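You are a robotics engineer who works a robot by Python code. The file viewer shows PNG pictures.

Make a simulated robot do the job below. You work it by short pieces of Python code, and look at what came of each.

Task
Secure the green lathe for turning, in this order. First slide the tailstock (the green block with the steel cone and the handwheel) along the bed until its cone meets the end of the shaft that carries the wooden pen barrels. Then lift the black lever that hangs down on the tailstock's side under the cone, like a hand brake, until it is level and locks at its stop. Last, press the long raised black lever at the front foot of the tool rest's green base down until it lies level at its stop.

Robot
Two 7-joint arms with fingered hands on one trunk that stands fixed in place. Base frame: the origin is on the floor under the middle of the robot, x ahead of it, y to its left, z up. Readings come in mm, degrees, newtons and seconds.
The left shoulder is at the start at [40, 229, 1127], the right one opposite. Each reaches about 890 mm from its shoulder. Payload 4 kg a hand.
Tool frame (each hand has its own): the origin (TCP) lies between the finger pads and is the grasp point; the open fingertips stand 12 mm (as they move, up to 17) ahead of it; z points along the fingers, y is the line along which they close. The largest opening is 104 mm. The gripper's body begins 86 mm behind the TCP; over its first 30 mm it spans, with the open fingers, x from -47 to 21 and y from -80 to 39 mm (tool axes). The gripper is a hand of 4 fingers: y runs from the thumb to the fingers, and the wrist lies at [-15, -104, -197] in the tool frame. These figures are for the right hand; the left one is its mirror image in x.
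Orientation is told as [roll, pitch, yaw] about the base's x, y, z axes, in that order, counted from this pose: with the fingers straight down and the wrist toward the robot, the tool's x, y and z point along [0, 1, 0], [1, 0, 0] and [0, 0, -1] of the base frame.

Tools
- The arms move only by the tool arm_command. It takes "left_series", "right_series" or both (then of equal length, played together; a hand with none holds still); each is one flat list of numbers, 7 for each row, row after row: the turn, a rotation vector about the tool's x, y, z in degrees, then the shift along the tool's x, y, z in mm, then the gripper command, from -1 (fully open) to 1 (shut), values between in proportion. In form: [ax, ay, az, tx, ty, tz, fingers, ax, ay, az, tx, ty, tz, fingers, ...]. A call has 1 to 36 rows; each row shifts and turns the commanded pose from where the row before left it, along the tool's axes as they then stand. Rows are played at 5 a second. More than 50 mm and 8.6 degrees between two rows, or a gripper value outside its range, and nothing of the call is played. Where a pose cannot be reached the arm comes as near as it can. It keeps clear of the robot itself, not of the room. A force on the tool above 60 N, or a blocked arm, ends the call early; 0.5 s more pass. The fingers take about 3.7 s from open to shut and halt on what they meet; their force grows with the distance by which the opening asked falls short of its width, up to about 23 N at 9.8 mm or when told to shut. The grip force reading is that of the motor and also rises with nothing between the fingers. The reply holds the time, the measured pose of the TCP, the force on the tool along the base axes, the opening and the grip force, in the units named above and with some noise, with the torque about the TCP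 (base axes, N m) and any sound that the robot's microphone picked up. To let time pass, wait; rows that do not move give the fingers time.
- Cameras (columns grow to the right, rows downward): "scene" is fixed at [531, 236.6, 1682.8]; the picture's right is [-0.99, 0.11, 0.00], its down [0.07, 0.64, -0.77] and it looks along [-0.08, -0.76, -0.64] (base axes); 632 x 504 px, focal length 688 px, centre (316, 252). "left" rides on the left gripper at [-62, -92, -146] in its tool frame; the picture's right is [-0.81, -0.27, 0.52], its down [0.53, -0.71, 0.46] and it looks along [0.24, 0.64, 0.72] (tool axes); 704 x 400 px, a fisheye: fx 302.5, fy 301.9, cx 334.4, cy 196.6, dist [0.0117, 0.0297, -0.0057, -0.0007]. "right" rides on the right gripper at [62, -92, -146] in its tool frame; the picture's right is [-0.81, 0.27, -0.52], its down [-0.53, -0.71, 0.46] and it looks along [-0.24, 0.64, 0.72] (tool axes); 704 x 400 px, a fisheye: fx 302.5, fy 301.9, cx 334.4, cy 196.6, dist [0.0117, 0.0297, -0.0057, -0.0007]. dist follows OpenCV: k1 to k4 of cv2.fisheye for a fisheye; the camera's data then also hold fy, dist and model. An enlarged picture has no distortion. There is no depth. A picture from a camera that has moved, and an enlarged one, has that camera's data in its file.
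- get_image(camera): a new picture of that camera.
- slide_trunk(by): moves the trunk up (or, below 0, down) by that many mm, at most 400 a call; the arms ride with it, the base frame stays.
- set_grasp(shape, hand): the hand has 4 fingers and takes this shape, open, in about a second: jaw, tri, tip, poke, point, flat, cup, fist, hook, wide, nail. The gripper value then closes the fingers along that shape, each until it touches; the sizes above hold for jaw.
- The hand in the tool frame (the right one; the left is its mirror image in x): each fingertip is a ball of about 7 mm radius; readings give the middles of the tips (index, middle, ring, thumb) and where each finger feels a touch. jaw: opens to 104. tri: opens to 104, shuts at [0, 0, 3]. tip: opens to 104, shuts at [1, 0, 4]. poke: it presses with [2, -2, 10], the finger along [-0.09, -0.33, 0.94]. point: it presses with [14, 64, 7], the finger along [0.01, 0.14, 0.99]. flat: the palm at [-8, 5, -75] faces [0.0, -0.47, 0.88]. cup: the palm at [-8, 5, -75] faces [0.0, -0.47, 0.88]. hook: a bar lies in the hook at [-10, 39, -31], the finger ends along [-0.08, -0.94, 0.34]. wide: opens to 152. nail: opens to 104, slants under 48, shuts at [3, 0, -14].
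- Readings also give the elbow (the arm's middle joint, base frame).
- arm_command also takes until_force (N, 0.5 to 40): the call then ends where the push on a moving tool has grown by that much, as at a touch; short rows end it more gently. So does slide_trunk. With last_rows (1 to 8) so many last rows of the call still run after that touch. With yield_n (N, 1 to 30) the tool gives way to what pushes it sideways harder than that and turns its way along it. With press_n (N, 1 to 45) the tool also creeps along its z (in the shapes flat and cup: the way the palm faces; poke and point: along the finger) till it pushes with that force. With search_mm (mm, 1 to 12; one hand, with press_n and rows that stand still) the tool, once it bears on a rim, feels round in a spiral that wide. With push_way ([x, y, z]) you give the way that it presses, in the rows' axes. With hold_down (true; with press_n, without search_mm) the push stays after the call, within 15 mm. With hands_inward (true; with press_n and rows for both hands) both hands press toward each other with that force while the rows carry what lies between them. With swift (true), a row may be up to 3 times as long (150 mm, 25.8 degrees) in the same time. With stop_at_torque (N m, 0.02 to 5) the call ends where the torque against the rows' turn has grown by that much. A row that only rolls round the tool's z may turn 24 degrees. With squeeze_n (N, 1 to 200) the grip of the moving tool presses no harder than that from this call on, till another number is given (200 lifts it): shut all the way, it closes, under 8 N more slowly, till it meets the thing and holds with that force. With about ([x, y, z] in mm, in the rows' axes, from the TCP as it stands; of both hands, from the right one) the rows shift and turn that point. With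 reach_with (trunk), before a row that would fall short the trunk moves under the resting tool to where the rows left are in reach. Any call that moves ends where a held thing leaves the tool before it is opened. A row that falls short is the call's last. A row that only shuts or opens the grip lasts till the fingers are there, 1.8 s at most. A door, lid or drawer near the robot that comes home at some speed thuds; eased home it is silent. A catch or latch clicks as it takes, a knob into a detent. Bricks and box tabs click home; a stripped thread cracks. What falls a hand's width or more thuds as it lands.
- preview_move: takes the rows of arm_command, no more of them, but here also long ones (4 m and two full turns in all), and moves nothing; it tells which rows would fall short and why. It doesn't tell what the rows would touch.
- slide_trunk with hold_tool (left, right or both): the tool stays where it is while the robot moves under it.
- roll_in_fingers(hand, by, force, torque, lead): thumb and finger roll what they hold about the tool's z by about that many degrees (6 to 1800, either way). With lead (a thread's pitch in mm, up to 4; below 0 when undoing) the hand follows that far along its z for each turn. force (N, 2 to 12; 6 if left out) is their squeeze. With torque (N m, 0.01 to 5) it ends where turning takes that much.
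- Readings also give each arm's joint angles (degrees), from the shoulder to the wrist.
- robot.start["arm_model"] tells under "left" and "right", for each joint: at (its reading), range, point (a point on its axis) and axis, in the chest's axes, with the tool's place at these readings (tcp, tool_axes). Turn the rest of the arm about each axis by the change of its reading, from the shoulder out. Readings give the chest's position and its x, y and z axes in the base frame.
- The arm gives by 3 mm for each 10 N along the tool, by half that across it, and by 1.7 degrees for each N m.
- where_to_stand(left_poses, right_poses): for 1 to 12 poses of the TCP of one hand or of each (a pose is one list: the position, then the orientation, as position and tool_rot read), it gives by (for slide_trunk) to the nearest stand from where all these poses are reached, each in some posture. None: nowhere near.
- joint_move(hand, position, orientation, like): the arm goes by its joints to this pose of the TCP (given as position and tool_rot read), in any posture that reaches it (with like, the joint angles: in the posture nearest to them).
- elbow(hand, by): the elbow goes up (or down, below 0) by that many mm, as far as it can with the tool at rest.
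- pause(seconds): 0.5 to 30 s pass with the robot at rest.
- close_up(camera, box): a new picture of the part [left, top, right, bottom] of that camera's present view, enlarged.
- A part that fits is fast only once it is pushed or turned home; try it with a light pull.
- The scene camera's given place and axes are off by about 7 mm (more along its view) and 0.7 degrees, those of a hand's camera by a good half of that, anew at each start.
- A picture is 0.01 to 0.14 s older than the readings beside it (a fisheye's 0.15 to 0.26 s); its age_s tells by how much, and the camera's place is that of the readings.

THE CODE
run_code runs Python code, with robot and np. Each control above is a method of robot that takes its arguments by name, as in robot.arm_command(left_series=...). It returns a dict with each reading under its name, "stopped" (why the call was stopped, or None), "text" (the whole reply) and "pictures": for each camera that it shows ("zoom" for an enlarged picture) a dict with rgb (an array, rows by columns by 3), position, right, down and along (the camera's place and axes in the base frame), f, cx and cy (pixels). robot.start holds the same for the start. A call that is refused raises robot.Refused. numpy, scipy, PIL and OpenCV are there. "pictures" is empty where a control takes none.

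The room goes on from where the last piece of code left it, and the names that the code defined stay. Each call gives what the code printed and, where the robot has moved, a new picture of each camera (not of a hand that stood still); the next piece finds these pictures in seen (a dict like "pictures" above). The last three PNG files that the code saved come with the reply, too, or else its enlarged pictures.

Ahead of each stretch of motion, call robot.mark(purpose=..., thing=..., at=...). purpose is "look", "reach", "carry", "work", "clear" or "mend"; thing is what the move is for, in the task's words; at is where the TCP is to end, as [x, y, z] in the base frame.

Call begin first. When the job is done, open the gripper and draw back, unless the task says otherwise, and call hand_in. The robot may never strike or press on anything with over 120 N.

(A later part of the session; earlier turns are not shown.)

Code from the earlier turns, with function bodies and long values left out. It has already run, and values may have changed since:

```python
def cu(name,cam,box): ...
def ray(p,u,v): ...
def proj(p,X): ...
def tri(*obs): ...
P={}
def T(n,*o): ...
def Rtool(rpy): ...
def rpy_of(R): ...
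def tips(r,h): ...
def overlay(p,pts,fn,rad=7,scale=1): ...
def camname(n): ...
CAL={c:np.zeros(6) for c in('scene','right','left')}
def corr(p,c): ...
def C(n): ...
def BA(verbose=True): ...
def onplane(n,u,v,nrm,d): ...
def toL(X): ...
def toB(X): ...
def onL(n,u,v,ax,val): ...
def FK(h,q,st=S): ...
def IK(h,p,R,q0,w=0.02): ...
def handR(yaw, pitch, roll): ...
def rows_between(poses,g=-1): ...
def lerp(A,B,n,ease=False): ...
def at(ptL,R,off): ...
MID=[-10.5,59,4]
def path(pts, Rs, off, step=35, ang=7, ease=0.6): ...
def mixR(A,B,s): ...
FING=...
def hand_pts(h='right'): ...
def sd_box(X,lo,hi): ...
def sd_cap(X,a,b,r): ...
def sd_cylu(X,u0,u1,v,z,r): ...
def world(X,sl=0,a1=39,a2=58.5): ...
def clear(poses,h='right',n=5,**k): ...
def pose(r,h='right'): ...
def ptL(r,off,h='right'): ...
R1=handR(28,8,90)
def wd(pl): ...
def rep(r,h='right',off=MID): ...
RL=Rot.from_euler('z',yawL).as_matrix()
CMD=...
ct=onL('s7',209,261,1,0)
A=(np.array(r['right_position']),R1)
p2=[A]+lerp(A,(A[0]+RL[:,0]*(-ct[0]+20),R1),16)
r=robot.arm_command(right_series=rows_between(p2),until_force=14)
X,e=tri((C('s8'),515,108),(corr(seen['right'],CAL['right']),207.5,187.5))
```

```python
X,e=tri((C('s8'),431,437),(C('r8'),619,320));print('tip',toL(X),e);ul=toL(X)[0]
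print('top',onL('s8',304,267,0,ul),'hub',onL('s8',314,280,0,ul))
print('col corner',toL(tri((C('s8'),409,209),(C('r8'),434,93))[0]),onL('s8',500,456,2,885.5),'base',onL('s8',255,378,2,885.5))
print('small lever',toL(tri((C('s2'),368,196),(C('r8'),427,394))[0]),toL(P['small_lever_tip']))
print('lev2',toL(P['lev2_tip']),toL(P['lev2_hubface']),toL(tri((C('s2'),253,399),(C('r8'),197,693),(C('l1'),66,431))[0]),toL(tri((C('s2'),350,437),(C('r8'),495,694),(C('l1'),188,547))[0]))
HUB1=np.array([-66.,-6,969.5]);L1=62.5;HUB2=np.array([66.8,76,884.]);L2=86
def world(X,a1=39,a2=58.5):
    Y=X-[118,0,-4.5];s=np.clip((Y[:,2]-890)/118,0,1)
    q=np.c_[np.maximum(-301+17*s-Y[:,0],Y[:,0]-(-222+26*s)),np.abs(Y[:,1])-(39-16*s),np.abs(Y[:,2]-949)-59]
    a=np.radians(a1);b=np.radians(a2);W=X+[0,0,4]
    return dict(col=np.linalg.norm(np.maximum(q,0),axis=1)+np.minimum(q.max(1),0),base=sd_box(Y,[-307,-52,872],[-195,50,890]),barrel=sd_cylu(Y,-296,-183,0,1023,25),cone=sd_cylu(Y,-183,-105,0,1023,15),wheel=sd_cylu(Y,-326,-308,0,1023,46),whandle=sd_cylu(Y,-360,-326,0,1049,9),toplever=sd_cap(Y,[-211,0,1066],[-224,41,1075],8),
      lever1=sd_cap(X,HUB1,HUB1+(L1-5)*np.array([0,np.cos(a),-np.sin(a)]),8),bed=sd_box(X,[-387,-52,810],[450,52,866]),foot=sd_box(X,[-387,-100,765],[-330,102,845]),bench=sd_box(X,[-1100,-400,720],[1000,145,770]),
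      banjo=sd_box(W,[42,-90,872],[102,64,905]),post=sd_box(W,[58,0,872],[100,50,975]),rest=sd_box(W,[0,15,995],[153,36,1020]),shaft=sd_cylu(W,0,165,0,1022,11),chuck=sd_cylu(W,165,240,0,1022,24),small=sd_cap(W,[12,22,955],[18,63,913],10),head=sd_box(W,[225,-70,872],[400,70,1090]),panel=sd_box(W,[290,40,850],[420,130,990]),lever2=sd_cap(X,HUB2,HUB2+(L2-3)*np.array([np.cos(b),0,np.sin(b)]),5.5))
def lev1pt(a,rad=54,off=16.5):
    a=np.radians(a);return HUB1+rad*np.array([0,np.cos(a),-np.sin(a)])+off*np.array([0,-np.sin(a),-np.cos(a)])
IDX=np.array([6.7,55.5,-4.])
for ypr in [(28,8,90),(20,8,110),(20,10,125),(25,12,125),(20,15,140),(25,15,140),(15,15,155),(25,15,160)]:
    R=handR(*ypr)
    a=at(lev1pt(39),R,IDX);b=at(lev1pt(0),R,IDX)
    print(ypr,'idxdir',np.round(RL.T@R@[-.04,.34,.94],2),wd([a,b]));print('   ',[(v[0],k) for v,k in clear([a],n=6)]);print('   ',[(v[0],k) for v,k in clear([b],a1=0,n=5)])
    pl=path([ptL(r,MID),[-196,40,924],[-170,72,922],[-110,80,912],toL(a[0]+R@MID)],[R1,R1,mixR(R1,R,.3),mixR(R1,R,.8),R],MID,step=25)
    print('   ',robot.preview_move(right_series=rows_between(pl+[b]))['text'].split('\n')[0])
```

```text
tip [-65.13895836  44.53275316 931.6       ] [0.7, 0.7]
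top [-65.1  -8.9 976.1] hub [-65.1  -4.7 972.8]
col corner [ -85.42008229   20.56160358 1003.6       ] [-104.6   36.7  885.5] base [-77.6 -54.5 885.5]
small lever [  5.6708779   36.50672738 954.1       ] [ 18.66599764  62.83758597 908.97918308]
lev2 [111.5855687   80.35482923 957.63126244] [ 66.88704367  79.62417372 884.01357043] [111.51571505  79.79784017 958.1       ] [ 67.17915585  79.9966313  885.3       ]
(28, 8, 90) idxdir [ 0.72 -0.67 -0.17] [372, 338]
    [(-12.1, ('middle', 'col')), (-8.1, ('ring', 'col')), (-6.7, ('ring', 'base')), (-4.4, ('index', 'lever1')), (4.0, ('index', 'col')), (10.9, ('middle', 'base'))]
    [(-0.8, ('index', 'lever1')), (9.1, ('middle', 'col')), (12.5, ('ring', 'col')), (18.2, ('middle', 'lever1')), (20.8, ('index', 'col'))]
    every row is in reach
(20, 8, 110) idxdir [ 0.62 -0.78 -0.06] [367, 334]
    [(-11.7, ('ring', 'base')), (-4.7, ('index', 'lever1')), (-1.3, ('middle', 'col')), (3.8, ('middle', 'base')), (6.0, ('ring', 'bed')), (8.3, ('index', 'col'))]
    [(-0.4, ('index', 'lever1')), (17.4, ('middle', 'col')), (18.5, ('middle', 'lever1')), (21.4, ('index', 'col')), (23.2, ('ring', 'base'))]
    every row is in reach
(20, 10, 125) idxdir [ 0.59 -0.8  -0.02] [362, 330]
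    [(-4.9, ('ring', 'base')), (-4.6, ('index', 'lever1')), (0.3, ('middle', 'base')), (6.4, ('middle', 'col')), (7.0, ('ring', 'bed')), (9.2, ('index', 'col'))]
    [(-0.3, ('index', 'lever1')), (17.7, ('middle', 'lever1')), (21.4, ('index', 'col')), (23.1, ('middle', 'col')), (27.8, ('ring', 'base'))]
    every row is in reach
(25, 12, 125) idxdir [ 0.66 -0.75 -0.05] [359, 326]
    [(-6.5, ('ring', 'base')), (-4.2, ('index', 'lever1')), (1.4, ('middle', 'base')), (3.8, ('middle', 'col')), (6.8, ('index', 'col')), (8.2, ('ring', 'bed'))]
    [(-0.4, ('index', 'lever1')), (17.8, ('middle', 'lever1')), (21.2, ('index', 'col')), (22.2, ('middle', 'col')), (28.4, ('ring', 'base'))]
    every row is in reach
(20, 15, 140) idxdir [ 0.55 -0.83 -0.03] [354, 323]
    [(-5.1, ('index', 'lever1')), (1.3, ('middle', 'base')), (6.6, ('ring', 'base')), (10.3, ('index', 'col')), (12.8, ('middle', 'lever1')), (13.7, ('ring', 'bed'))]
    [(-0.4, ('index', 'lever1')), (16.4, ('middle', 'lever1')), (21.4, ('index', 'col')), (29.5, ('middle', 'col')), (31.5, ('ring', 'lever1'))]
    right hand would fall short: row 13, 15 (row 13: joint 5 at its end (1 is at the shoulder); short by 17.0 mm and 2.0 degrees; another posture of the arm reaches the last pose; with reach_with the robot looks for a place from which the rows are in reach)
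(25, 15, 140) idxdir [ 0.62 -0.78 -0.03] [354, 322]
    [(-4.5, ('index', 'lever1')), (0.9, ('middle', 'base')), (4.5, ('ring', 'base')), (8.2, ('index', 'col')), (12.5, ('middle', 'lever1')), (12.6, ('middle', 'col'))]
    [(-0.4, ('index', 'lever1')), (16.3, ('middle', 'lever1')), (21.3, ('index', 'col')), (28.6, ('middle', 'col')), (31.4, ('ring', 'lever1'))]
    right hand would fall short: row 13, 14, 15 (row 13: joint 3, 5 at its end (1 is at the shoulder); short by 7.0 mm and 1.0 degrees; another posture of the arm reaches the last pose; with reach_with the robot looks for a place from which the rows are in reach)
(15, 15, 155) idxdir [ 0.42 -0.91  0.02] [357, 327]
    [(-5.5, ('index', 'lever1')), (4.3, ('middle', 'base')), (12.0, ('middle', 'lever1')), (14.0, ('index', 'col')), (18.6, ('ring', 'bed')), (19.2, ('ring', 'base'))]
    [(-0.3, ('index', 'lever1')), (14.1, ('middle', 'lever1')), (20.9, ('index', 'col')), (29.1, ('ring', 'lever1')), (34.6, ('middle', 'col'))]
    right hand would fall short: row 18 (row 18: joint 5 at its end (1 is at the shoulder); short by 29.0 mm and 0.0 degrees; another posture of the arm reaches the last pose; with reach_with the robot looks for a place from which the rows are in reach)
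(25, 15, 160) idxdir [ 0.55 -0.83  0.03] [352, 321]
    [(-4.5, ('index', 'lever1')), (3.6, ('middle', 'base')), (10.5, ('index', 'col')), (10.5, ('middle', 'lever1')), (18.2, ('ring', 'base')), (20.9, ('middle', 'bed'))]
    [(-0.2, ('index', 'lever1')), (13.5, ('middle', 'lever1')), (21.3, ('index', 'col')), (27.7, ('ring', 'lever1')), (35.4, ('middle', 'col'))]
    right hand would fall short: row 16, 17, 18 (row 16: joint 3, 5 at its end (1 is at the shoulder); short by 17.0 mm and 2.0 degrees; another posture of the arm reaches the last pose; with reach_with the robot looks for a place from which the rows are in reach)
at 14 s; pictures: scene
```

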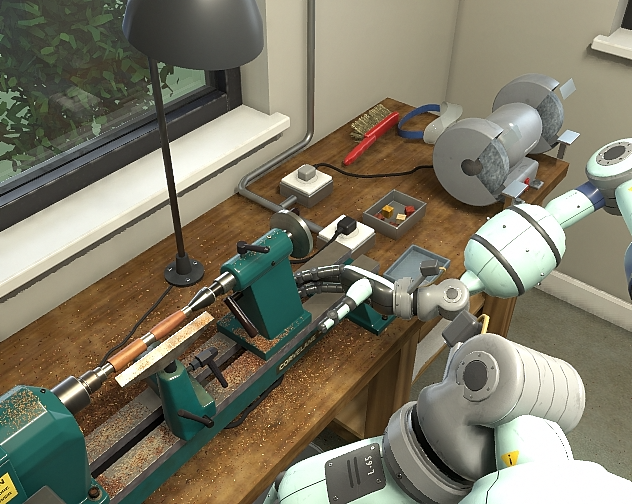

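```python
R2=handR(18,8,115)
pl=path([ptL(r,MID),[-193,42,924],[-168,74,921],[-108,80,912]],[pose(r)[1],R1,mixR(R1,R2,.35),R2],MID,step=22,ease=.6)
print(len(pl),clear(pl[4:]),wd(pl));pv=robot.preview_move(right_series=rows_between(pl))['text'];print(pv)
print([np.round(toL(p+R@MID)).tolist() for p,R in pl])
if pv.startswith('every row'):
    robot.mark(purpose='reach',thing='black lever on the tailstock',at=pl[-1][0].tolist())
    r=robot.arm_command(right_series=rows_between(pl));CMD=pl[-1];rep(r);print(toL(CMD[0]),toL(r['right_position']),rpy_of(R2),r['right_tool_rot'])
    if not r['stopped'] and np.linalg.norm(r['right_contact_force'])<4:
        r=robot.set_grasp(shape='point',hand='right');print(r['text']);rep(r)
```

```text
9 [((24.3, 0), ('ring', 'base')), ((28.8, 0), ('middle', 'col')), ((29.7, 0), ('index', 'col')), ((31.6, 0), ('ring', 'col')), ((32.4, 4), ('middle', 'base'))] [364, 357, 347, 329, 311, 301, 299, 302, 305]
every row is in reach
right fingertips at the last pose, as now bent (base frame): [[482.0, -469.0, 927.0], [485.0, -462.0, 912.0], [483.0, -455.0, 896.0], [458.0, -361.0, 972.0]]
[[-184.0, 11.0, 923.0], [-189.0, 21.0, 924.0], [-193.0, 36.0, 924.0], [-189.0, 54.0, 923.0], [-173.0, 71.0, 922.0], [-154.0, 80.0, 919.0], [-134.0, 82.0, 916.0], [-118.0, 81.0, 914.0], [-108.0, 80.0, 912.0]]
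t 16.2 stopped None
 tipsL [[-105.1, 79.4, 928.4], [-98.5, 80.1, 912.9], [-95.5, 87.0, 895.5], [-47.1, 171.5, 972.0]]
 F(L) [-0.1 -0.1  0.6] q [79.9, 86.8, -122.0, 138.2, 149.1, 81.8, 51.6] elbowL [-458.  291. 1101.]
[-85.52965084 124.6780545  945.25965806] [-77.23265407 126.16186882 946.        ] [ 99.57152044  24.47278461 -78.43294201] [100.0, 24.8, -76.9]
clock: 17.8
left_position: [488.4, -7.8, 1169.7]
left_tool_rot: [0.0, 0.1, 0.2]
left_contact_force: [0.5, -0.7, -0.7]
left_wrist_torque: [0.01, -0.01, 0.01]
left_width: 103.6
left_finger_force: 0.0
left_shape: jaw
left_fingertips: [[-5.9, 57.6, 3.3], [10.8, 59.3, 3.5], [27.9, 59.7, -0.6], [-0.1, -59.5, 1.9]]
left_joint angles: [112.1, 17.3, -72.4, 101.7, 77.4, -105.4, 80.5]
left_elbow: [349.0, 302.8, 1262.9]
right_position: [469.0, -415.8, 946.2]
right_tool_rot: [100.0, 24.7, -76.8]
right_contact_force: [0.0, -0.2, -0.3]
right_wrist_torque: [-0.01, 0.0, -0.02]
right_width: 0.0
right_finger_force: 0.1
right_shape: point
right_fingertips: [[13.7, 67.2, -1.5], [-10.0, -8.4, -52.6], [-25.2, -10.2, -60.0], [19.1, 32.9, -26.0]]
right_joint angles: [80.0, 86.9, -122.0, 138.2, 149.0, 81.6, 51.5]
right_elbow: [80.9, -571.6, 1104.0]
trunk travel left (down, up): [-333.0, 174.0]
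chest position: [14.8, 0.9, 1126.8]
chest axes: [[0.9999, -0.0001, -0.0134], [0.0001, 1.0, 0.0], [0.0134, 0.0, 0.9999]]
t 17.8 stopped None
 tipsL [[-115.7, 71.5, 930.1], [-112.0, 165.6, 932.5], [-111.5, 175.3, 918.5], [-120.9, 110.8, 945.4]]
 F(L) [-0.1 -0.1 -0.3] q [80.0, 86.9, -122.0, 138.2, 149.0, 81.6, 51.5] elbowL [-463.  289. 1104.]
at 18 s; pictures: scene, right
```

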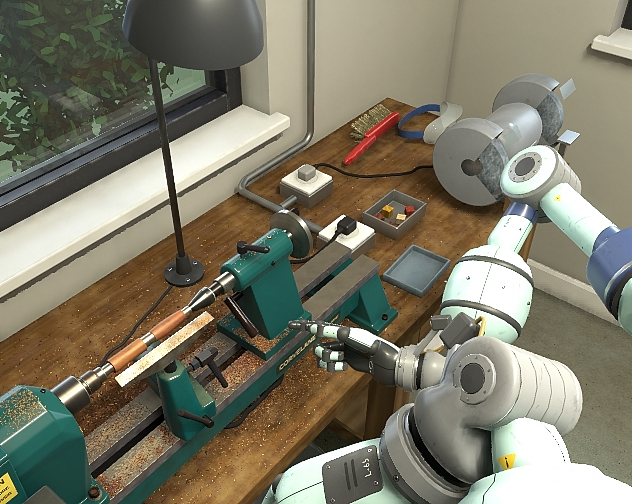

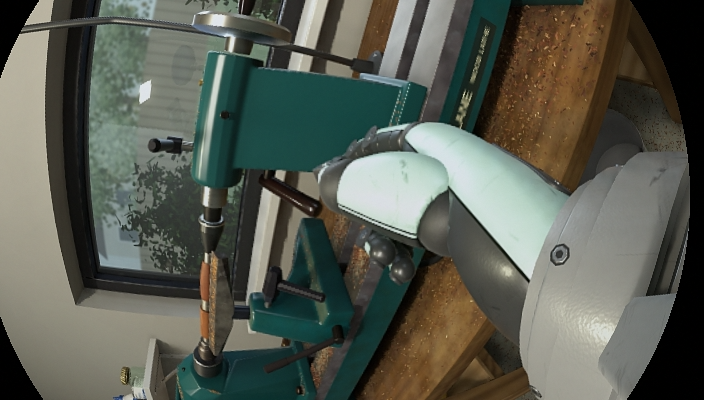

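```python
tpA=tips(r,'right');rA=r
cu('ra','right',[245,135,355,245]);overlay(C('ra'),[toB(HUB1),toB([-65.5,43.5,931]),tpA[0]],'a.png',rad=7)
cu('sa','scene',[215,275,355,385]);overlay(C('sa'),list(tpA),'b.png')
cu('rb','right',[250,290,360,400]);overlay(C('rb'),[P['lev2_tip'],P['lev2_hubface']],'c.png',rad=5)
```

```text
ra 6.14 times; it has an f, cx and cy of its own {'position': array([ 298.2, -383.5, 1019.6]), 'right': array([-0.388,  0.036, -0.921]), 'down': array([ 0.336,  0.936, -0.104]), 'along': array([ 0.858, -0.35 , -0.375]), 'f': np.float64(1858.2), 'cx': np.float64(573.9), 'cy': np.float64(395.1), 'age_s': np.float64(0.183), 'rgb': (704, 704, 3)}
sa 4.51 times; it has an f, cx and cy of its own {'position': array([ 531. ,  236.6, 1682.8]), 'right': array([-0.994,  0.11 ,  0.   ]), 'down': array([ 0.071,  0.638, -0.766]), 'along': array([-0.085, -0.762, -0.642]), 'f': np.float64(3108.2), 'cx': np.float64(455.9), 'cy': np.float64(-100.1), 'age_s': np.float64(0.029), 'rgb': (504, 632, 3)}
rb 4.75 times; it has an f, cx and cy of its own {'position': array([ 298.2, -383.5, 1019.6]), 'right': array([-0.388,  0.036, -0.921]), 'down': array([ 0.336,  0.936, -0.104]), 'along': array([ 0.858, -0.35 , -0.375]), 'f': np.float64(1436.4), 'cx': np.float64(521.6), 'cy': np.float64(-459.6), 'age_s': np.float64(0.183), 'rgb': (704, 704, 3)}
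at 18 s; pictures: a.png, b.png, c.png
```

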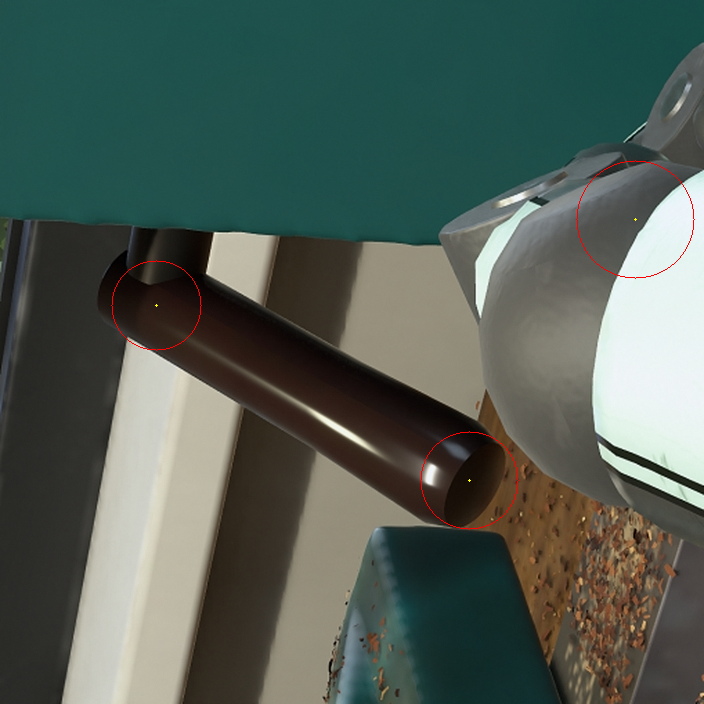

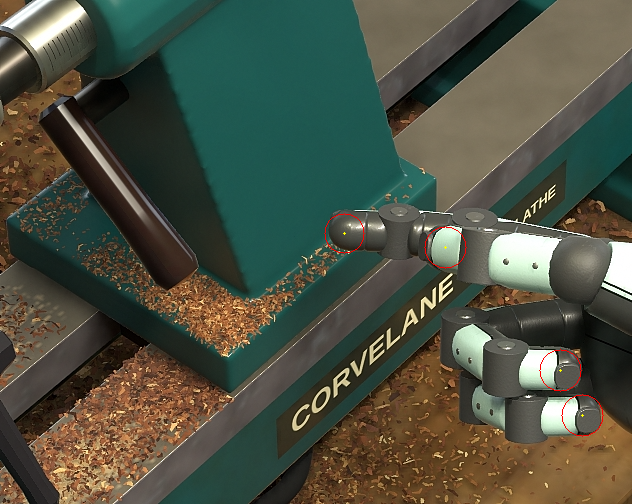

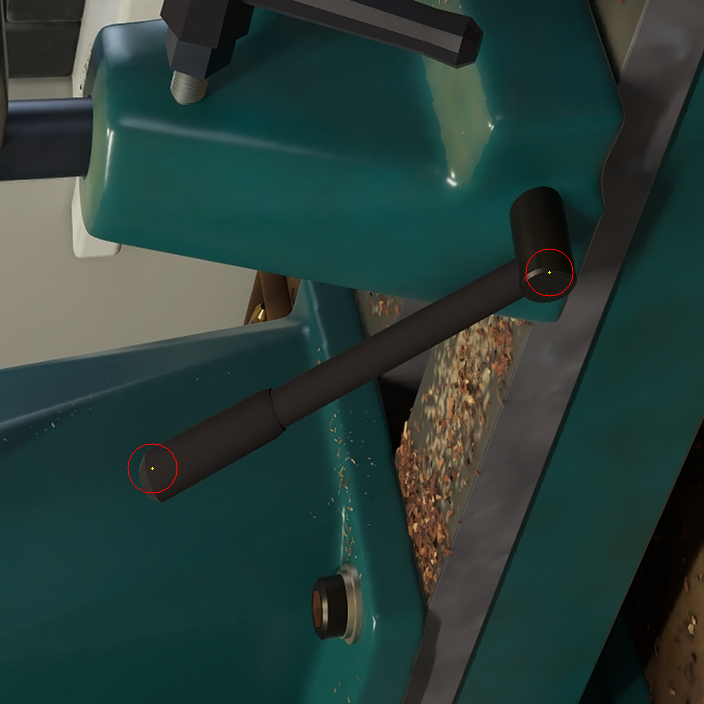

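```python
X,e=tri((C('sa'),180,278),(C('ra'),476,485),(C('r8'),619,320));TIP1=toL(X);print('tip',TIP1,e)
X,e=tri((C('sa'),69,124),(C('ra'),165,308));print('hub',toL(X),e,onL('ra',165,308,0,TIP1[0]))
pA,RA=pose(r)
for n,(u,v,x) in dict(dip=(399,211,22),thumb_ip=(476,215,28),mid_pip=(464,315,-2),mid_dip=(507,345,-2)).items():
    print(n,np.round((onplane('sa',u,v,RA[:,0],x+pA@RA[:,0])-pA)@RA,1))
FING.update(index=[(12,30,-81,11),(13,55,-43,10.5),(13.7,64,-19,9.5),(13.7,67,-1.5,7.5)],middle=[(-11,35,-81,11),(-10,29,-32,11),(-10,3,-34,10),(-10,-8,-53,7.5)],ring=[(-35,30,-79,11),(-29,24,-35,11),(-27,0,-40,10),(-25,-10,-60,7.5)],thumb=[(5,-32,-90,16),(14,-14,-50,13),(18,14,-35,11),(19,33,-26,8)])
HUB1=np.array([TIP1[0],-3.5,969.5]);L1=np.linalg.norm(TIP1-HUB1);A1=np.degrees(np.arctan2(HUB1[2]-TIP1[2],TIP1[1]-HUB1[1]));print(L1,A1)
ITIP=np.array([13.7,67,-1.5]);IDIR=np.array([0,.17,.985]);IDX=ITIP-11*IDIR
def lift_pose(a,R,rad=L1-8,gap=0):
    d=np.array([0,np.cos(np.radians(a)),-np.sin(np.radians(a))]);f=RL.T@R@IDIR
    n=np.cross(d,f);n/=np.linalg.norm(n);n*=np.sign(n[2])
    return at(HUB1+rad*d-15.5*n-[0,0,gap],R,IDX)
R3=handR(13,6,115);print(RL.T@R3@IDIR)
pre=lift_pose(A1,R3,gap=8);c=toL(pre[0]+R3@IDX);print(c)
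pl=path([ptL(r,IDX),c+[-16,24,0],c],[RA,mixR(RA,R3,.7),R3],IDX,step=16,ease=.6)
print(len(pl),clear(pl,a1=A1))
angs=np.linspace(A1,-3,13)
p2=[pre]+[lift_pose(a,R3) for a in angs]
for a,p in zip(angs,p2[1:]):print(round(a),np.round(toL(p[0]+R3@ITIP),1),[(v[0],k) for v,k in clear([p],a1=a,n=4)])
print(wd(p2));print(robot.preview_move(right_series=rows_between(pl+p2[1:]))['text'])
```

```text
tip [-64.92559348  44.1799424  930.7       ] [0.7, 0.7, 0.6]
hub [-66.73270198  -5.32414186 968.9       ] [1.0, 1.0] [-64.9  -8.  967.6]
dip [ 22.   62.3 -19.1]
thumb_ip [ 28.   36.6 -37.6]
mid_pip [ -2.   25.  -30.8]
mid_dip [ -2.   -3.3 -36. ]
61.47208234279567 39.13729591562619
[ 0.62446366 -0.77271863  0.10989111]
[-73.32281295  29.75164095 917.64422878]
7 [((3.8, 5), ('index', 'lever1')), ((5.1, 6), ('thumb', 'lever1')), ((7.5, 6), ('index', 'col')), ((20.2, 6), ('index', 'base')), ((24.2, 6), ('middle', 'lever1'))]
39 [-66.5  21.3 926.9] [(-1.4, ('index', 'lever1')), (6.1, ('thumb', 'lever1')), (6.6, ('index', 'col')), (19.7, ('middle', 'lever1'))]
36 [-65.8  23.6 928.7] [(-1.4, ('index', 'lever1')), (6.0, ('thumb', 'lever1')), (8.0, ('index', 'col')), (20.6, ('middle', 'lever1'))]
32 [-65.1  25.9 930.6] [(-1.4, ('index', 'lever1')), (6.1, ('thumb', 'lever1')), (9.6, ('index', 'col')), (21.5, ('middle', 'lever1'))]
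29 [-64.3  28.1 932.6] [(-1.4, ('index', 'lever1')), (6.3, ('thumb', 'lever1')), (11.2, ('index', 'col')), (22.5, ('middle', 'lever1'))]
25 [-63.4  30.3 934.8] [(-1.4, ('index', 'lever1')), (6.7, ('thumb', 'lever1')), (12.7, ('index', 'col')), (23.6, ('middle', 'lever1'))]
22 [-62.4  32.3 937.2] [(-1.4, ('index', 'lever1')), (7.3, ('thumb', 'lever1')), (14.4, ('index', 'col')), (24.8, ('middle', 'lever1'))]
18 [-61.3  34.1 939.7] [(-1.5, ('index', 'lever1')), (8.1, ('thumb', 'lever1')), (16.1, ('index', 'col')), (26.1, ('middle', 'lever1'))]
15 [-60.2  35.9 942.4] [(-1.5, ('index', 'lever1')), (9.0, ('thumb', 'lever1')), (17.9, ('index', 'col')), (27.3, ('middle', 'lever1'))]
11 [-59.1  37.5 945.3] [(-1.5, ('index', 'lever1')), (10.0, ('thumb', 'lever1')), (19.6, ('index', 'col')), (28.6, ('middle', 'lever1'))]
8 [-57.9  39.  948.3] [(-1.5, ('index', 'lever1')), (11.1, ('thumb', 'lever1')), (21.3, ('index', 'col')), (29.9, ('middle', 'lever1'))]
4 [-56.7  40.3 951.6] [(-1.5, ('index', 'lever1')), (12.3, ('thumb', 'lever1')), (22.9, ('index', 'col')), (31.1, ('middle', 'lever1'))]
1 [-55.5  41.3 954.9] [(-1.5, ('index', 'lever1')), (13.5, ('thumb', 'lever1')), (24.2, ('index', 'col')), (32.3, ('middle', 'lever1'))]
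-3 [-54.4  42.2 958.5] [(-1.5, ('index', 'lever1')), (14.7, ('thumb', 'lever1')), (25.4, ('index', 'col')), (33.4, ('middle', 'lever1'))]
[376, 371, 369, 367, 364, 362, 360, 357, 355, 353, 351, 349, 347, 345]
every row is in reach
right fingertips at the last pose, as now bent (base frame): [[544.0, -457.0, 959.0], [489.0, -382.0, 958.0], [483.0, -374.0, 944.0], [515.0, -429.0, 972.0]]
at 18 s; pictures: scene
```

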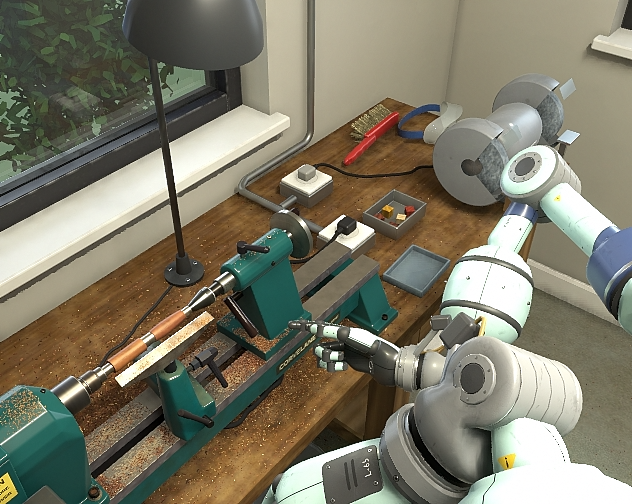

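```python
IDX=ITIP-13*IDIR
pre=lift_pose(A1,R3,gap=10);pre=(pre[0]+RL[:,0]*1.0,R3);c=toL(pre[0]+R3@IDX)
pl=path([ptL(r,IDX),c+[-16,24,0],c],[RA,mixR(RA,R3,.7),R3],IDX,step=16,ease=.6)
print(clear(pl,a1=A1))
robot.mark(purpose='reach',thing='black lever on the tailstock',at=pl[-1][0].tolist())
r=robot.arm_command(right_series=rows_between(pl));CMD=pl[-1];print(r['text']);rep(r);print(toL(CMD[0]),toL(r['right_position']))
cu('sb','scene',[215,275,325,375])
```

```text
[((3.6, 7), ('thumb', 'lever1')), ((4.6, 5), ('index', 'lever1')), ((8.8, 6), ('index', 'col')), ((18.2, 7), ('index', 'base')), ((24.2, 7), ('middle', 'base'))]
clock: 19.7
left_position: [488.5, -7.9, 1169.5]
left_tool_rot: [0.1, 0.1, 0.2]
left_contact_force: [0.2, 0.1, -0.1]
left_wrist_torque: [0.01, 0.03, 0.03]
left_width: 103.6
left_finger_force: 0.0
left_shape: jaw
left_fingertips: [[-5.9, 57.6, 3.3], [10.8, 59.3, 3.5], [27.9, 59.7, -0.6], [-0.1, -59.5, 1.9]]
left_joint angles: [112.0, 17.3, -72.4, 101.9, 77.4, -105.3, 80.6]
left_elbow: [348.5, 303.3, 1261.7]
right_position: [548.9, -413.9, 932.1]
right_tool_rot: [101.1, 23.5, -82.4]
right_contact_force: [-0.3, -0.6, 0.0]
right_wrist_torque: [0.03, -0.02, -0.01]
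right_width: 96.0
right_finger_force: 0.0
right_shape: point
right_fingertips: [[12.9, 62.4, -0.2], [-10.3, -7.5, -57.5], [-24.9, -9.6, -62.9], [17.9, 31.0, -26.8]]
right_joint angles: [80.1, 70.9, -117.9, 123.9, 159.0, 88.4, 53.7]
right_elbow: [175.3, -546.4, 1092.1]
right joints allow a turn about the tool's z of: [10.0, -250.0]
trunk travel left (down, up): [-333.0, 174.0]
chest position: [14.8, 0.3, 1128.8]
chest axes: [[0.9999, 0.0, -0.0136], [0.0, 1.0, 0.0], [0.0136, 0.0, 0.9999]]
t 19.7 stopped None
 tipsL [[-59.3, 23.2, 918.8], [-53.6, 116.3, 915.7], [-50.7, 124.2, 902.4], [-63.4, 62.6, 931.1]]
 F(L) [-0.6 -0.2  0. ] q [80.1, 70.9, -117.9, 123.9, 159.0, 88.4, 53.7] elbowL [-378.  240. 1092.]
[-20.23351742  70.10674851 931.39979002] [-19.48198821  71.20879254 932.1       ]
sb 5.04 times; it has an f, cx and cy of its own {'position': array([ 531. ,  236.6, 1682.8]), 'right': array([-0.994,  0.11 ,  0.   ]), 'down': array([ 0.071,  0.638, -0.766]), 'along': array([-0.085, -0.762, -0.642]), 'f': np.float64(3470.2), 'cx': np.float64(547.8), 'cy': np.float64(-115.9), 'age_s': np.float64(0.037), 'rgb': (504, 632, 3)}
at 20 s; pictures: scene, right, 056_zoom.png
```

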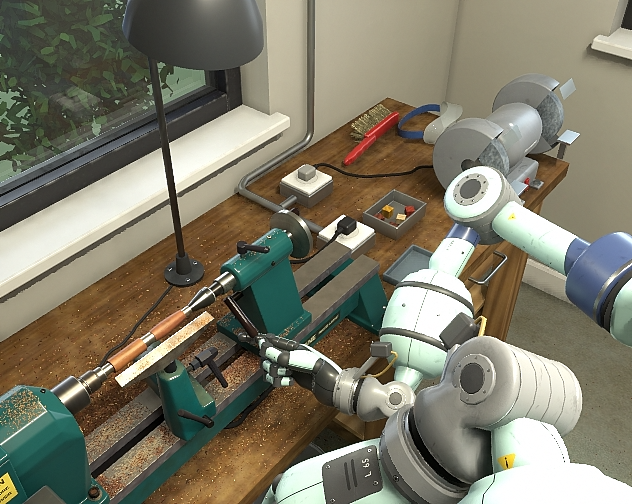

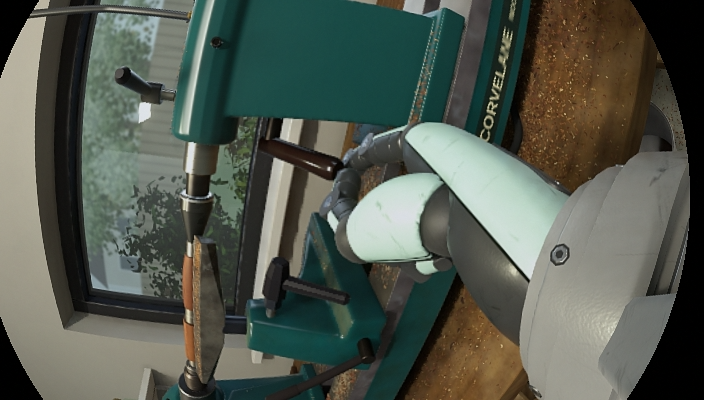

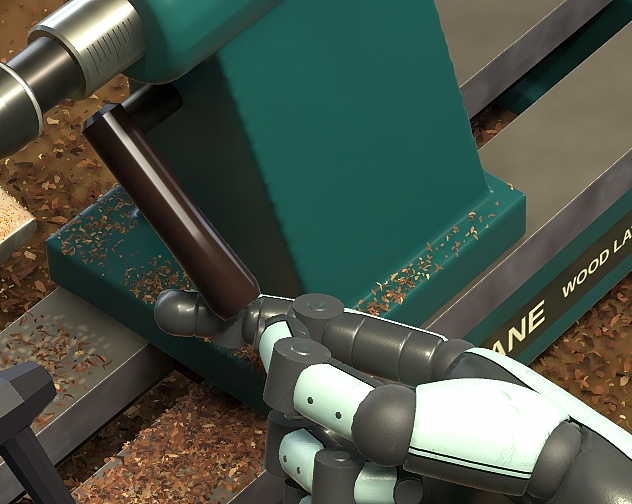

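```python
ITIP=np.array([12.9,62.4,-.2]);IDIR=np.array([0.01,.13,.99]);IDX=ITIP-14*IDIR
FING.update(index=[(12,30,-81,11),(12.7,52,-42,10.5),(12.9,60,-18,9.5),(12.9,62.4,-.2,7.5)],thumb=[(5,-32,-90,16),(14,-18,-48,13),(18,10,-31,11),(18,31,-27,8)])
angs=np.linspace(37,-2,12)
p2=[CMD]+[lift_pose(a,R3) for a in angs]
print([np.round(toL(p+R@ITIP)).tolist() for p,R in p2])
robot.mark(purpose='work',thing='black lever on the tailstock',at=p2[-1][0].tolist())
r=robot.arm_command(right_series=rows_between(p2),until_force=20);CMD=p2[-1];print(r['text']);rep(r);print(toL(CMD[0]),toL(r['right_position']))
cu('sc','scene',[185,265,305,365]);cu('rc','right',[235,115,375,235])
```

```text
[[-60.0, 22.0, 918.0], [-63.0, 20.0, 928.0], [-62.0, 23.0, 930.0], [-62.0, 25.0, 932.0], [-61.0, 27.0, 934.0], [-60.0, 29.0, 937.0], [-59.0, 31.0, 939.0], [-58.0, 33.0, 942.0], [-56.0, 35.0, 945.0], [-55.0, 37.0, 948.0], [-54.0, 38.0, 951.0], [-53.0, 39.0, 955.0], [-52.0, 40.0, 958.0]]
clock: 22.8
left_position: [488.5, -7.8, 1169.6]
left_tool_rot: [0.1, 0.1, 0.2]
left_contact_force: [-0.6, 0.1, -0.4]
left_wrist_torque: [0.01, 0.02, 0.02]
left_width: 103.6
left_finger_force: 0.1
left_shape: jaw
left_fingertips: [[-5.9, 57.6, 3.3], [10.8, 59.3, 3.5], [27.9, 59.7, -0.6], [-0.1, -59.5, 1.9]]
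left_joint angles: [112.0, 17.3, -72.4, 101.9, 77.4, -105.3, 80.6]
left_elbow: [348.5, 303.3, 1261.7]
right_position: [542.3, -395.3, 972.1]
right_tool_rot: [101.5, 23.2, -82.6]
right_contact_force: [0.1, 0.7, -0.1]
right_wrist_torque: [0.06, -0.01, -0.01]
right_width: 0.0
right_finger_force: 0.0
right_shape: point
right_fingertips: [[14.1, 62.0, 0.5], [-10.3, -7.5, -57.5], [-24.9, -9.6, -62.9], [17.9, 31.0, -26.8]]
right_touch: [[21.1, 56.3, -16.6], -, -, -]
right_joint angles: [82.5, 72.0, -114.7, 130.0, 162.3, 91.8, 48.1]
right_elbow: [169.3, -549.5, 1098.4]
right joints allow a turn about the tool's z of: [0.0, -240.0]
trunk travel left (down, up): [-333.0, 174.0]
chest position: [14.9, 0.4, 1128.8]
chest axes: [[0.9999, 0.0, -0.0137], [0.0, 1.0, 0.0], [0.0137, 0.0, 0.9999]]
t 22.8 stopped None
 tipsL [[-50.8, 40.8, 960.5], [-44.8, 134.3, 955.2], [-41.9, 142.0, 941.9], [-55.0, 80.7, 971.1]]
 F(L) [ 0.6  0.4 -0.1] q [82.5, 72.0, -114.7, 130.0, 162.3, 91.8, 48.1] elbowL [-384.  242. 1098.]
[-11.98185877  87.73693049 971.23747177] [-11.05895877  89.05739403 972.1       ]
sc 5.04 times; it has an f, cx and cy of its own {'position': array([ 531. ,  236.6, 1682.8]), 'right': array([-0.994,  0.11 ,  0.   ]), 'down': array([ 0.071,  0.638, -0.766]), 'along': array([-0.085, -0.762, -0.642]), 'f': np.float64(3470.2), 'cx': np.float64(673.8), 'cy': np.float64(-65.5), 'age_s': np.float64(0.019), 'rgb': (504, 632, 3)}
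rc 4.78 times; it has an f, cx and cy of its own {'position': array([ 375.9, -343.9, 1037.9]), 'right': array([-0.357,  0.055, -0.932]), 'down': array([ 0.441,  0.89 , -0.116]), 'along': array([ 0.824, -0.453, -0.342]), 'f': np.float64(1445.6), 'cx': np.float64(504.3), 'cy': np.float64(463.6), 'age_s': np.float64(0.173), 'rgb': (704, 704, 3)}
at 23 s; pictures: scene, right, 059_zoom.png, 060_zoom.png
```

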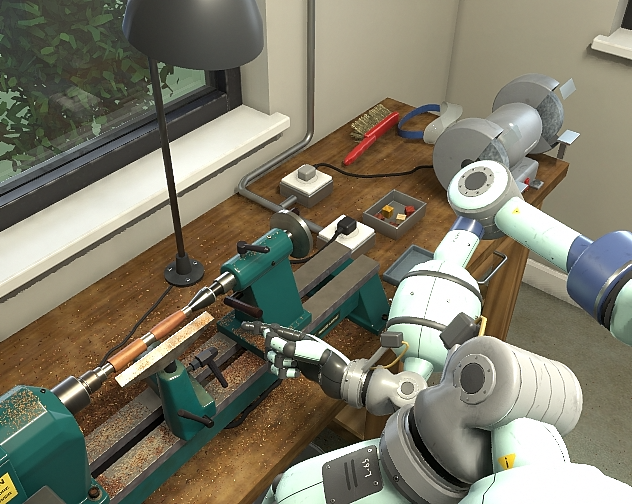

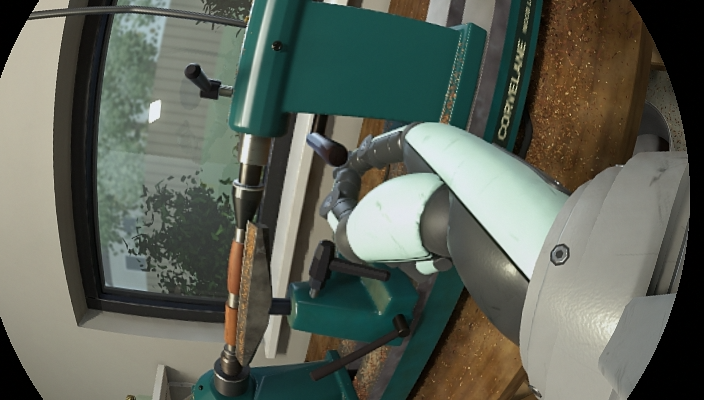

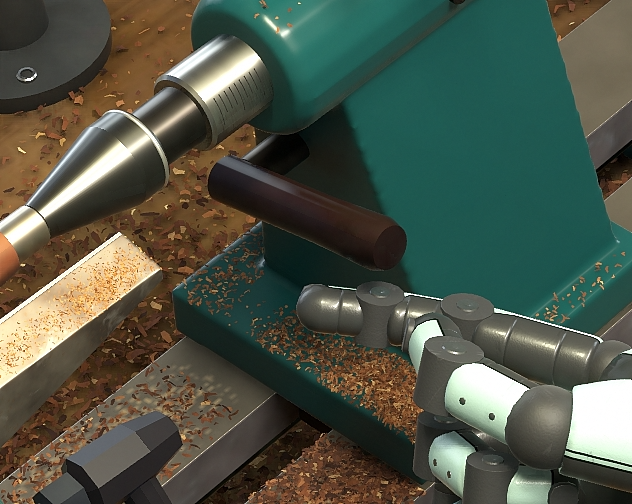

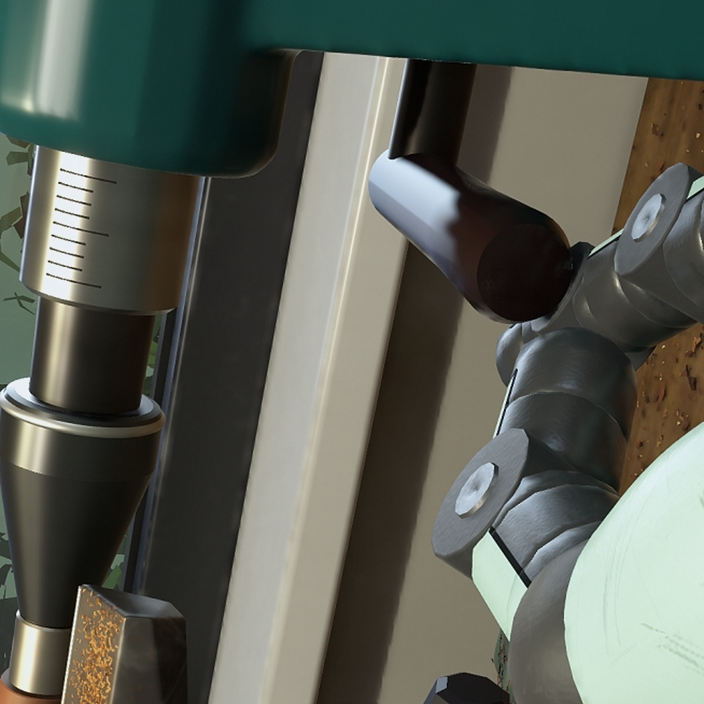

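```python
X,e=tri((C('sc'),390,247),(C('rc'),521,274));t1=toL(X);print('tip',t1,e)
for uu in(-65,-66,-67):
    a=onL('sc',390,247,0,uu);b=onL('sc',222,177,0,uu);a0=onL('sa',180,278,0,uu);b0=onL('sa',57,110,0,uu)
    print(a,b,np.degrees(np.arctan2(a[2]-b[2],a[1]-b[1])),'| before',a0,b0,np.degrees(np.arctan2(a0[2]-b0[2],a0[1]-b0[1])))
p,R=pose(r);print('touch',toL(p+R@np.array([21.1,56.3,-16.6])))
```

```text
tip [-67.92356207  52.23054389 972.9       ] [5.1, 5.1]
[-65.   56.6 985. ] [-65.  -11.5 970.8] 11.778367936170222 | before [-65.   43.8 931.3] [-65.   -8.3 976. ] -40.62845333131605
[-66.   55.6 983.6] [-66.  -12.6 969.4] 11.761579038678233 | before [-66.   42.8 929.8] [-66.   -9.4 974.6] -40.6374319972061
[-67.   54.6 982.2] [-67.  -13.8 968. ] 11.728142415517347 | before [-67.   41.8 928.3] [-67.  -10.6 973.2] -40.59228870677108
touch [-62.90880237  54.94859523 965.88360528]
at 23 s; pictures: none, as the robot has not moved
```

```python
g=robot.get_image(camera='scene');print(g['text']);g=robot.get_image(camera='right');print(g['text'])
cu('sd','scene',[185,265,305,365]);overlay(C('sd'),tips(r,'right'),'a.png')
cu('rd','right',[235,115,375,235]);overlay(C('rd'),list(tips(r,'right'))+[toB([-65,56.6,985]),toB(HUB1),toB([12,0,1019])],'b.png')
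```

```text
taken
taken
sd 5.04 times; it has an f, cx and cy of its own {'position': array([ 531. ,  236.6, 1682.8]), 'right': array([-0.994,  0.11 ,  0.   ]), 'down': array([ 0.071,  0.638, -0.766]), 'along': array([-0.085, -0.762, -0.642]), 'f': np.float64(3470.2), 'cx': np.float64(673.8), 'cy': np.float64(-65.5), 'age_s': np.float64(0.019), 'rgb': (504, 632, 3)}
rd 4.78 times; it has an f, cx and cy of its own {'position': array([ 375.9, -343.9, 1037.9]), 'right': array([-0.357,  0.055, -0.932]), 'down': array([ 0.441,  0.89 , -0.116]), 'along': array([ 0.824, -0.453, -0.342]), 'f': np.float64(1445.6), 'cx': np.float64(504.3), 'cy': np.float64(463.6), 'age_s': np.float64(0.173), 'rgb': (704, 704, 3)}
at 23 s; pictures: a.png, b.png
```

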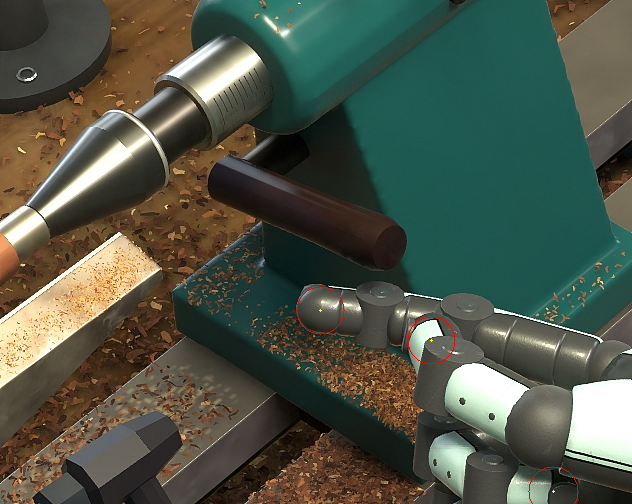

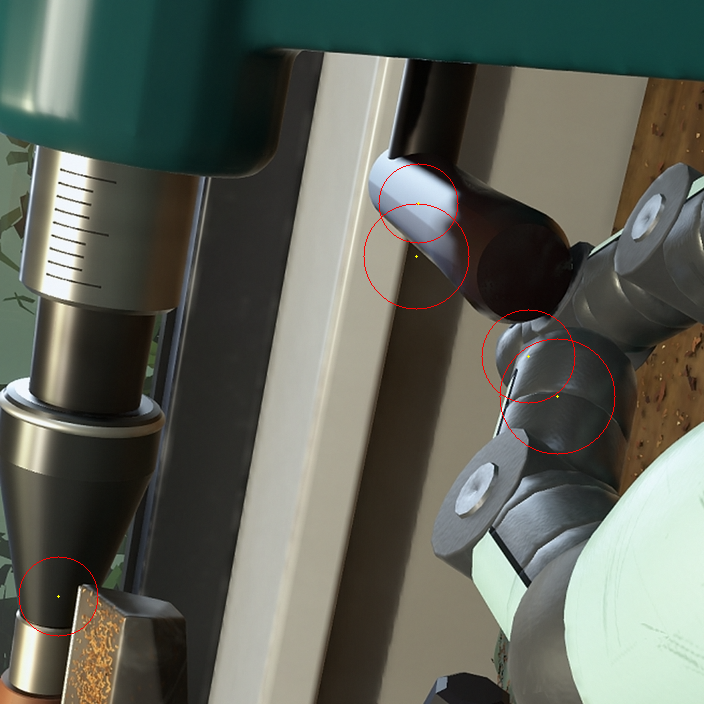

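```python
r=robot.pause(seconds=0.5);print(r['text']);rep(r)
cu('sd','scene',[185,265,305,365]);overlay(C('sd'),tips(r,'right'),'a.png')
cu('rd','right',[235,115,375,235]);overlay(C('rd'),list(tips(r,'right'))+[toB([-65,56.6,985]),toB(HUB1),toB([12,0,1019])],'b.png')
```

```text
clock: 23.4
left_position: [488.4, -7.8, 1169.6]
left_tool_rot: [0.1, 0.1, 0.2]
left_contact_force: [0.2, 0.2, 0.5]
left_mean force: [-0.17, -0.01, 0.18]
left_wrist_torque: [0.01, -0.01, 0.02]
left_width: 103.6
left_finger_force: 0.1
left_shape: jaw
left_fingertips: [[-5.9, 57.6, 3.3], [10.8, 59.3, 3.5], [27.9, 59.7, -0.6], [-0.1, -59.5, 1.9]]
left_joint angles: [112.0, 17.3, -72.4, 101.8, 77.4, -105.3, 80.6]
left_elbow: [348.5, 303.3, 1261.7]
right_position: [542.2, -395.5, 972.1]
right_tool_rot: [101.4, 23.2, -82.6]
right_contact_force: [0.1, 0.2, 0.2]
right_mean force: [-0.31, 0.13, 0.09]
right_wrist_torque: [0.0, -0.01, 0.0]
right_width: 96.0
right_finger_force: 0.1
right_shape: point
right_fingertips: [[14.0, 62.7, -0.4], [-10.3, -7.5, -57.5], [-24.9, -9.6, -62.9], [17.9, 31.0, -26.8]]
right_joint angles: [82.5, 72.0, -114.7, 130.0, 162.2, 91.8, 48.0]
right_elbow: [169.3, -549.5, 1098.4]
trunk travel left (down, up): [-333.0, 174.0]
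chest position: [14.8, 0.4, 1128.8]
chest axes: [[0.9999, 0.0, -0.0136], [0.0, 1.0, 0.0], [0.0136, 0.0, 0.9999]]
t 23.4 stopped None
 tipsL [[-52.0, 40.9, 959.9], [-45.1, 134.2, 955.3], [-42.2, 142.0, 942.0], [-55.2, 80.6, 971.1]]
 F(L) [0.2 0.1 0.2] q [82.5, 72.0, -114.7, 130.0, 162.2, 91.8, 48.0] elbowL [-384.  242. 1098.]
sd 5.04 times; it has an f, cx and cy of its own {'position': array([ 531. ,  236.6, 1682.8]), 'right': array([-0.994,  0.11 ,  0.   ]), 'down': array([ 0.071,  0.638, -0.766]), 'along': array([-0.085, -0.762, -0.642]), 'f': np.float64(3470.2), 'cx': np.float64(673.8), 'cy': np.float64(-65.5), 'age_s': np.float64(0.031), 'rgb': (504, 632, 3)}
rd 4.78 times; it has an f, cx and cy of its own {'position': array([ 375.9, -344. , 1037.5]), 'right': array([-0.358,  0.054, -0.932]), 'down': array([ 0.441,  0.89 , -0.118]), 'along': array([ 0.823, -0.453, -0.342]), 'f': np.float64(1445.6), 'cx': np.float64(504.3), 'cy': np.float64(463.6), 'age_s': np.float64(0.185), 'rgb': (704, 704, 3)}
at 23 s; pictures: scene, right, a.png, b.png
```

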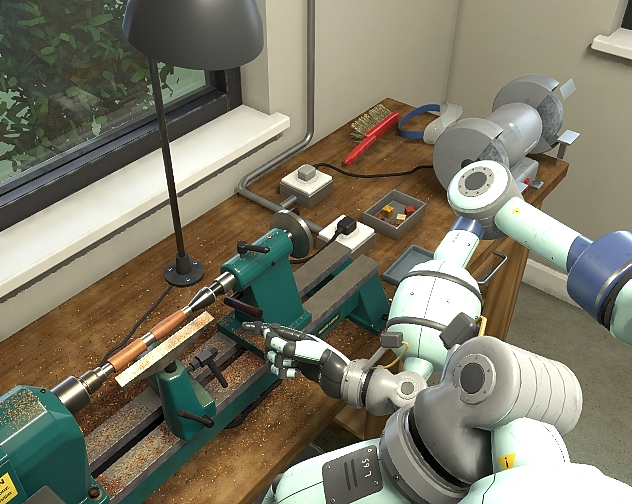

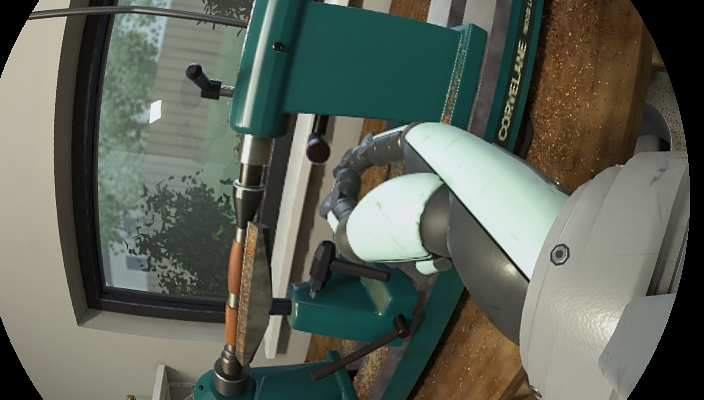

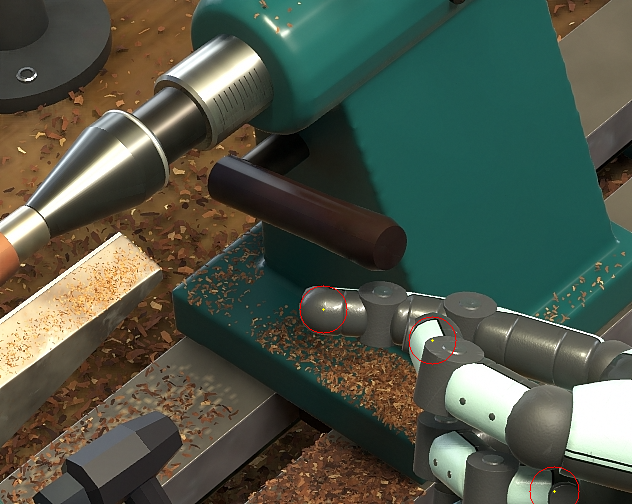

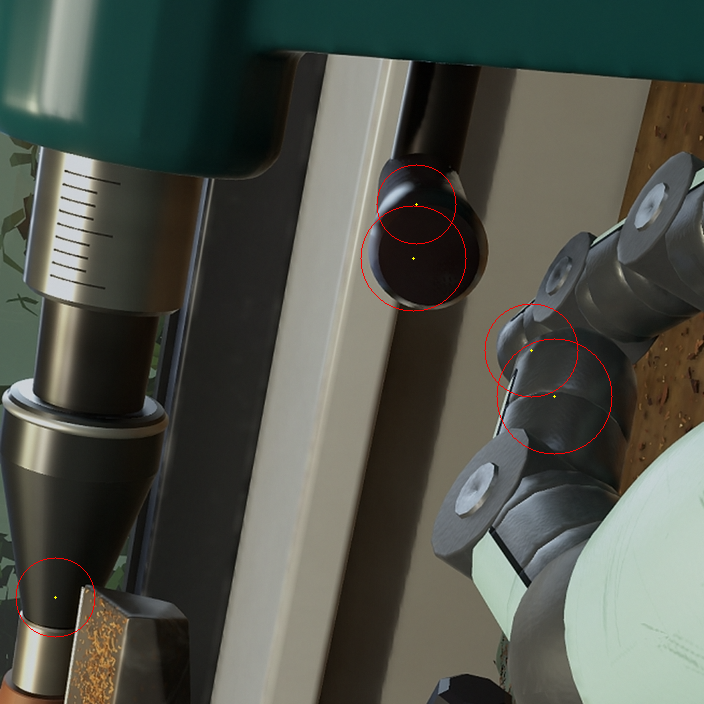

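```python
X,e=tri((C('sd'),390,247),(C('rd'),428,258));print('tip',toL(X),e)
angs=np.linspace(-5,-19,7)
p2=[CMD]+[lift_pose(a,R3) for a in angs]
print([np.round(toL(p+R@ITIP)).tolist() for p,R in p2],clear(p2[-1:],a1=-12))
pv=robot.preview_move(right_series=rows_between(p2))['text'];print(pv)
if pv.startswith('every row'):
    robot.mark(purpose='work',thing='black lever on the tailstock',at=p2[-2][0].tolist())
    r=robot.arm_command(right_series=rows_between(p2),until_force=5);CMD=p2[-1];print(r['text']);rep(r);print(toL(CMD[0]),toL(r['right_position']))
    cu('se','scene',[185,265,305,365])
```

```text
tip [-65.60271205  55.84491177 983.3       ] [0.6, 0.6]
[[-52.0, 40.0, 958.0], [-51.0, 41.0, 961.0], [-51.0, 41.0, 964.0], [-50.0, 41.0, 966.0], [-50.0, 41.0, 969.0], [-49.0, 41.0, 971.0], [-49.0, 41.0, 974.0], [-48.0, 41.0, 976.0]] [((-8.1, 0), ('index', 'lever1')), ((16.3, 0), ('thumb', 'lever1')), ((27.4, 0), ('index', 'col')), ((28.9, 0), ('middle', 'lever1')), ((30.4, 0), ('index', 'barrel'))]
every row is in reach
right fingertips at the last pose, as now bent (base frame): [[549.0, -454.0, 978.0], [489.0, -384.0, 973.0], [485.0, -375.0, 959.0], [519.0, -428.0, 988.0]]
clock: 25.2
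left_position: [488.6, -8.1, 1169.6]
left_tool_rot: [0.1, 0.1, 0.2]
left_contact_force: [0.0, 0.3, 0.7]
left_wrist_torque: [0.0, 0.01, 0.01]
left_width: 103.6
left_finger_force: 0.0
left_shape: jaw
left_fingertips: [[-5.9, 57.6, 3.3], [10.8, 59.3, 3.5], [27.9, 59.7, -0.6], [-0.1, -59.5, 1.9]]
left_joint angles: [112.1, 17.3, -72.4, 101.7, 77.4, -105.4, 80.5]
left_elbow: [351.3, 303.5, 1260.2]
right_position: [542.8, -392.5, 988.3]
right_tool_rot: [101.3, 23.7, -82.7]
right_contact_force: [-1.2, 1.2, -4.1]
right_wrist_torque: [0.27, -0.03, -0.02]
right_width: 96.0
right_finger_force: 0.0
right_shape: point
right_fingertips: [[12.5, 63.1, 0.7], [-10.3, -7.5, -57.5], [-24.9, -9.6, -62.9], [17.9, 31.0, -26.8]]
right_touch: [[18.0, 61.1, -17.3], -, -, -]
right_joint angles: [70.9, 73.5, -98.1, 131.5, 163.1, 90.8, 41.7]
right_elbow: [156.2, -548.9, 1084.0]
right joints allow a turn about the tool's z of: [0.0, -240.0]
trunk travel left (down, up): [-333.0, 174.0]
chest position: [16.2, -0.7, 1126.3]
chest axes: [[0.9999, 0.0, -0.0138], [0.0, 1.0, 0.0002], [0.0138, -0.0002, 0.9999]]
t 25.2 stopped None
 tipsL [[-48.3, 42.0, 974.3], [-42.5, 136.1, 971.7], [-39.5, 144.0, 958.5], [-52.7, 82.4, 987.1]]
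 F(L) [-0.   1.7 -4.1] q [70.9, 73.5, -98.1, 131.5, 163.1, 90.8, 41.7] elbowL [-393.  252. 1084.]
[ -8.01178138  88.7057276  989.10462522] [ -8.73119761  90.69187498 988.3       ]
se 5.04 times; it has an f, cx and cy of its own {'position': array([ 531. ,  236.6, 1682.8]), 'right': array([-0.994,  0.11 ,  0.   ]), 'down': array([ 0.071,  0.638, -0.766]), 'along': array([-0.085, -0.762, -0.642]), 'f': np.float64(3470.2), 'cx': np.float64(673.8), 'cy': np.float64(-65.5), 'age_s': np.float64(0.022), 'rgb': (504, 632, 3)}
at 25 s; pictures: scene, right, 072_zoom.png
```

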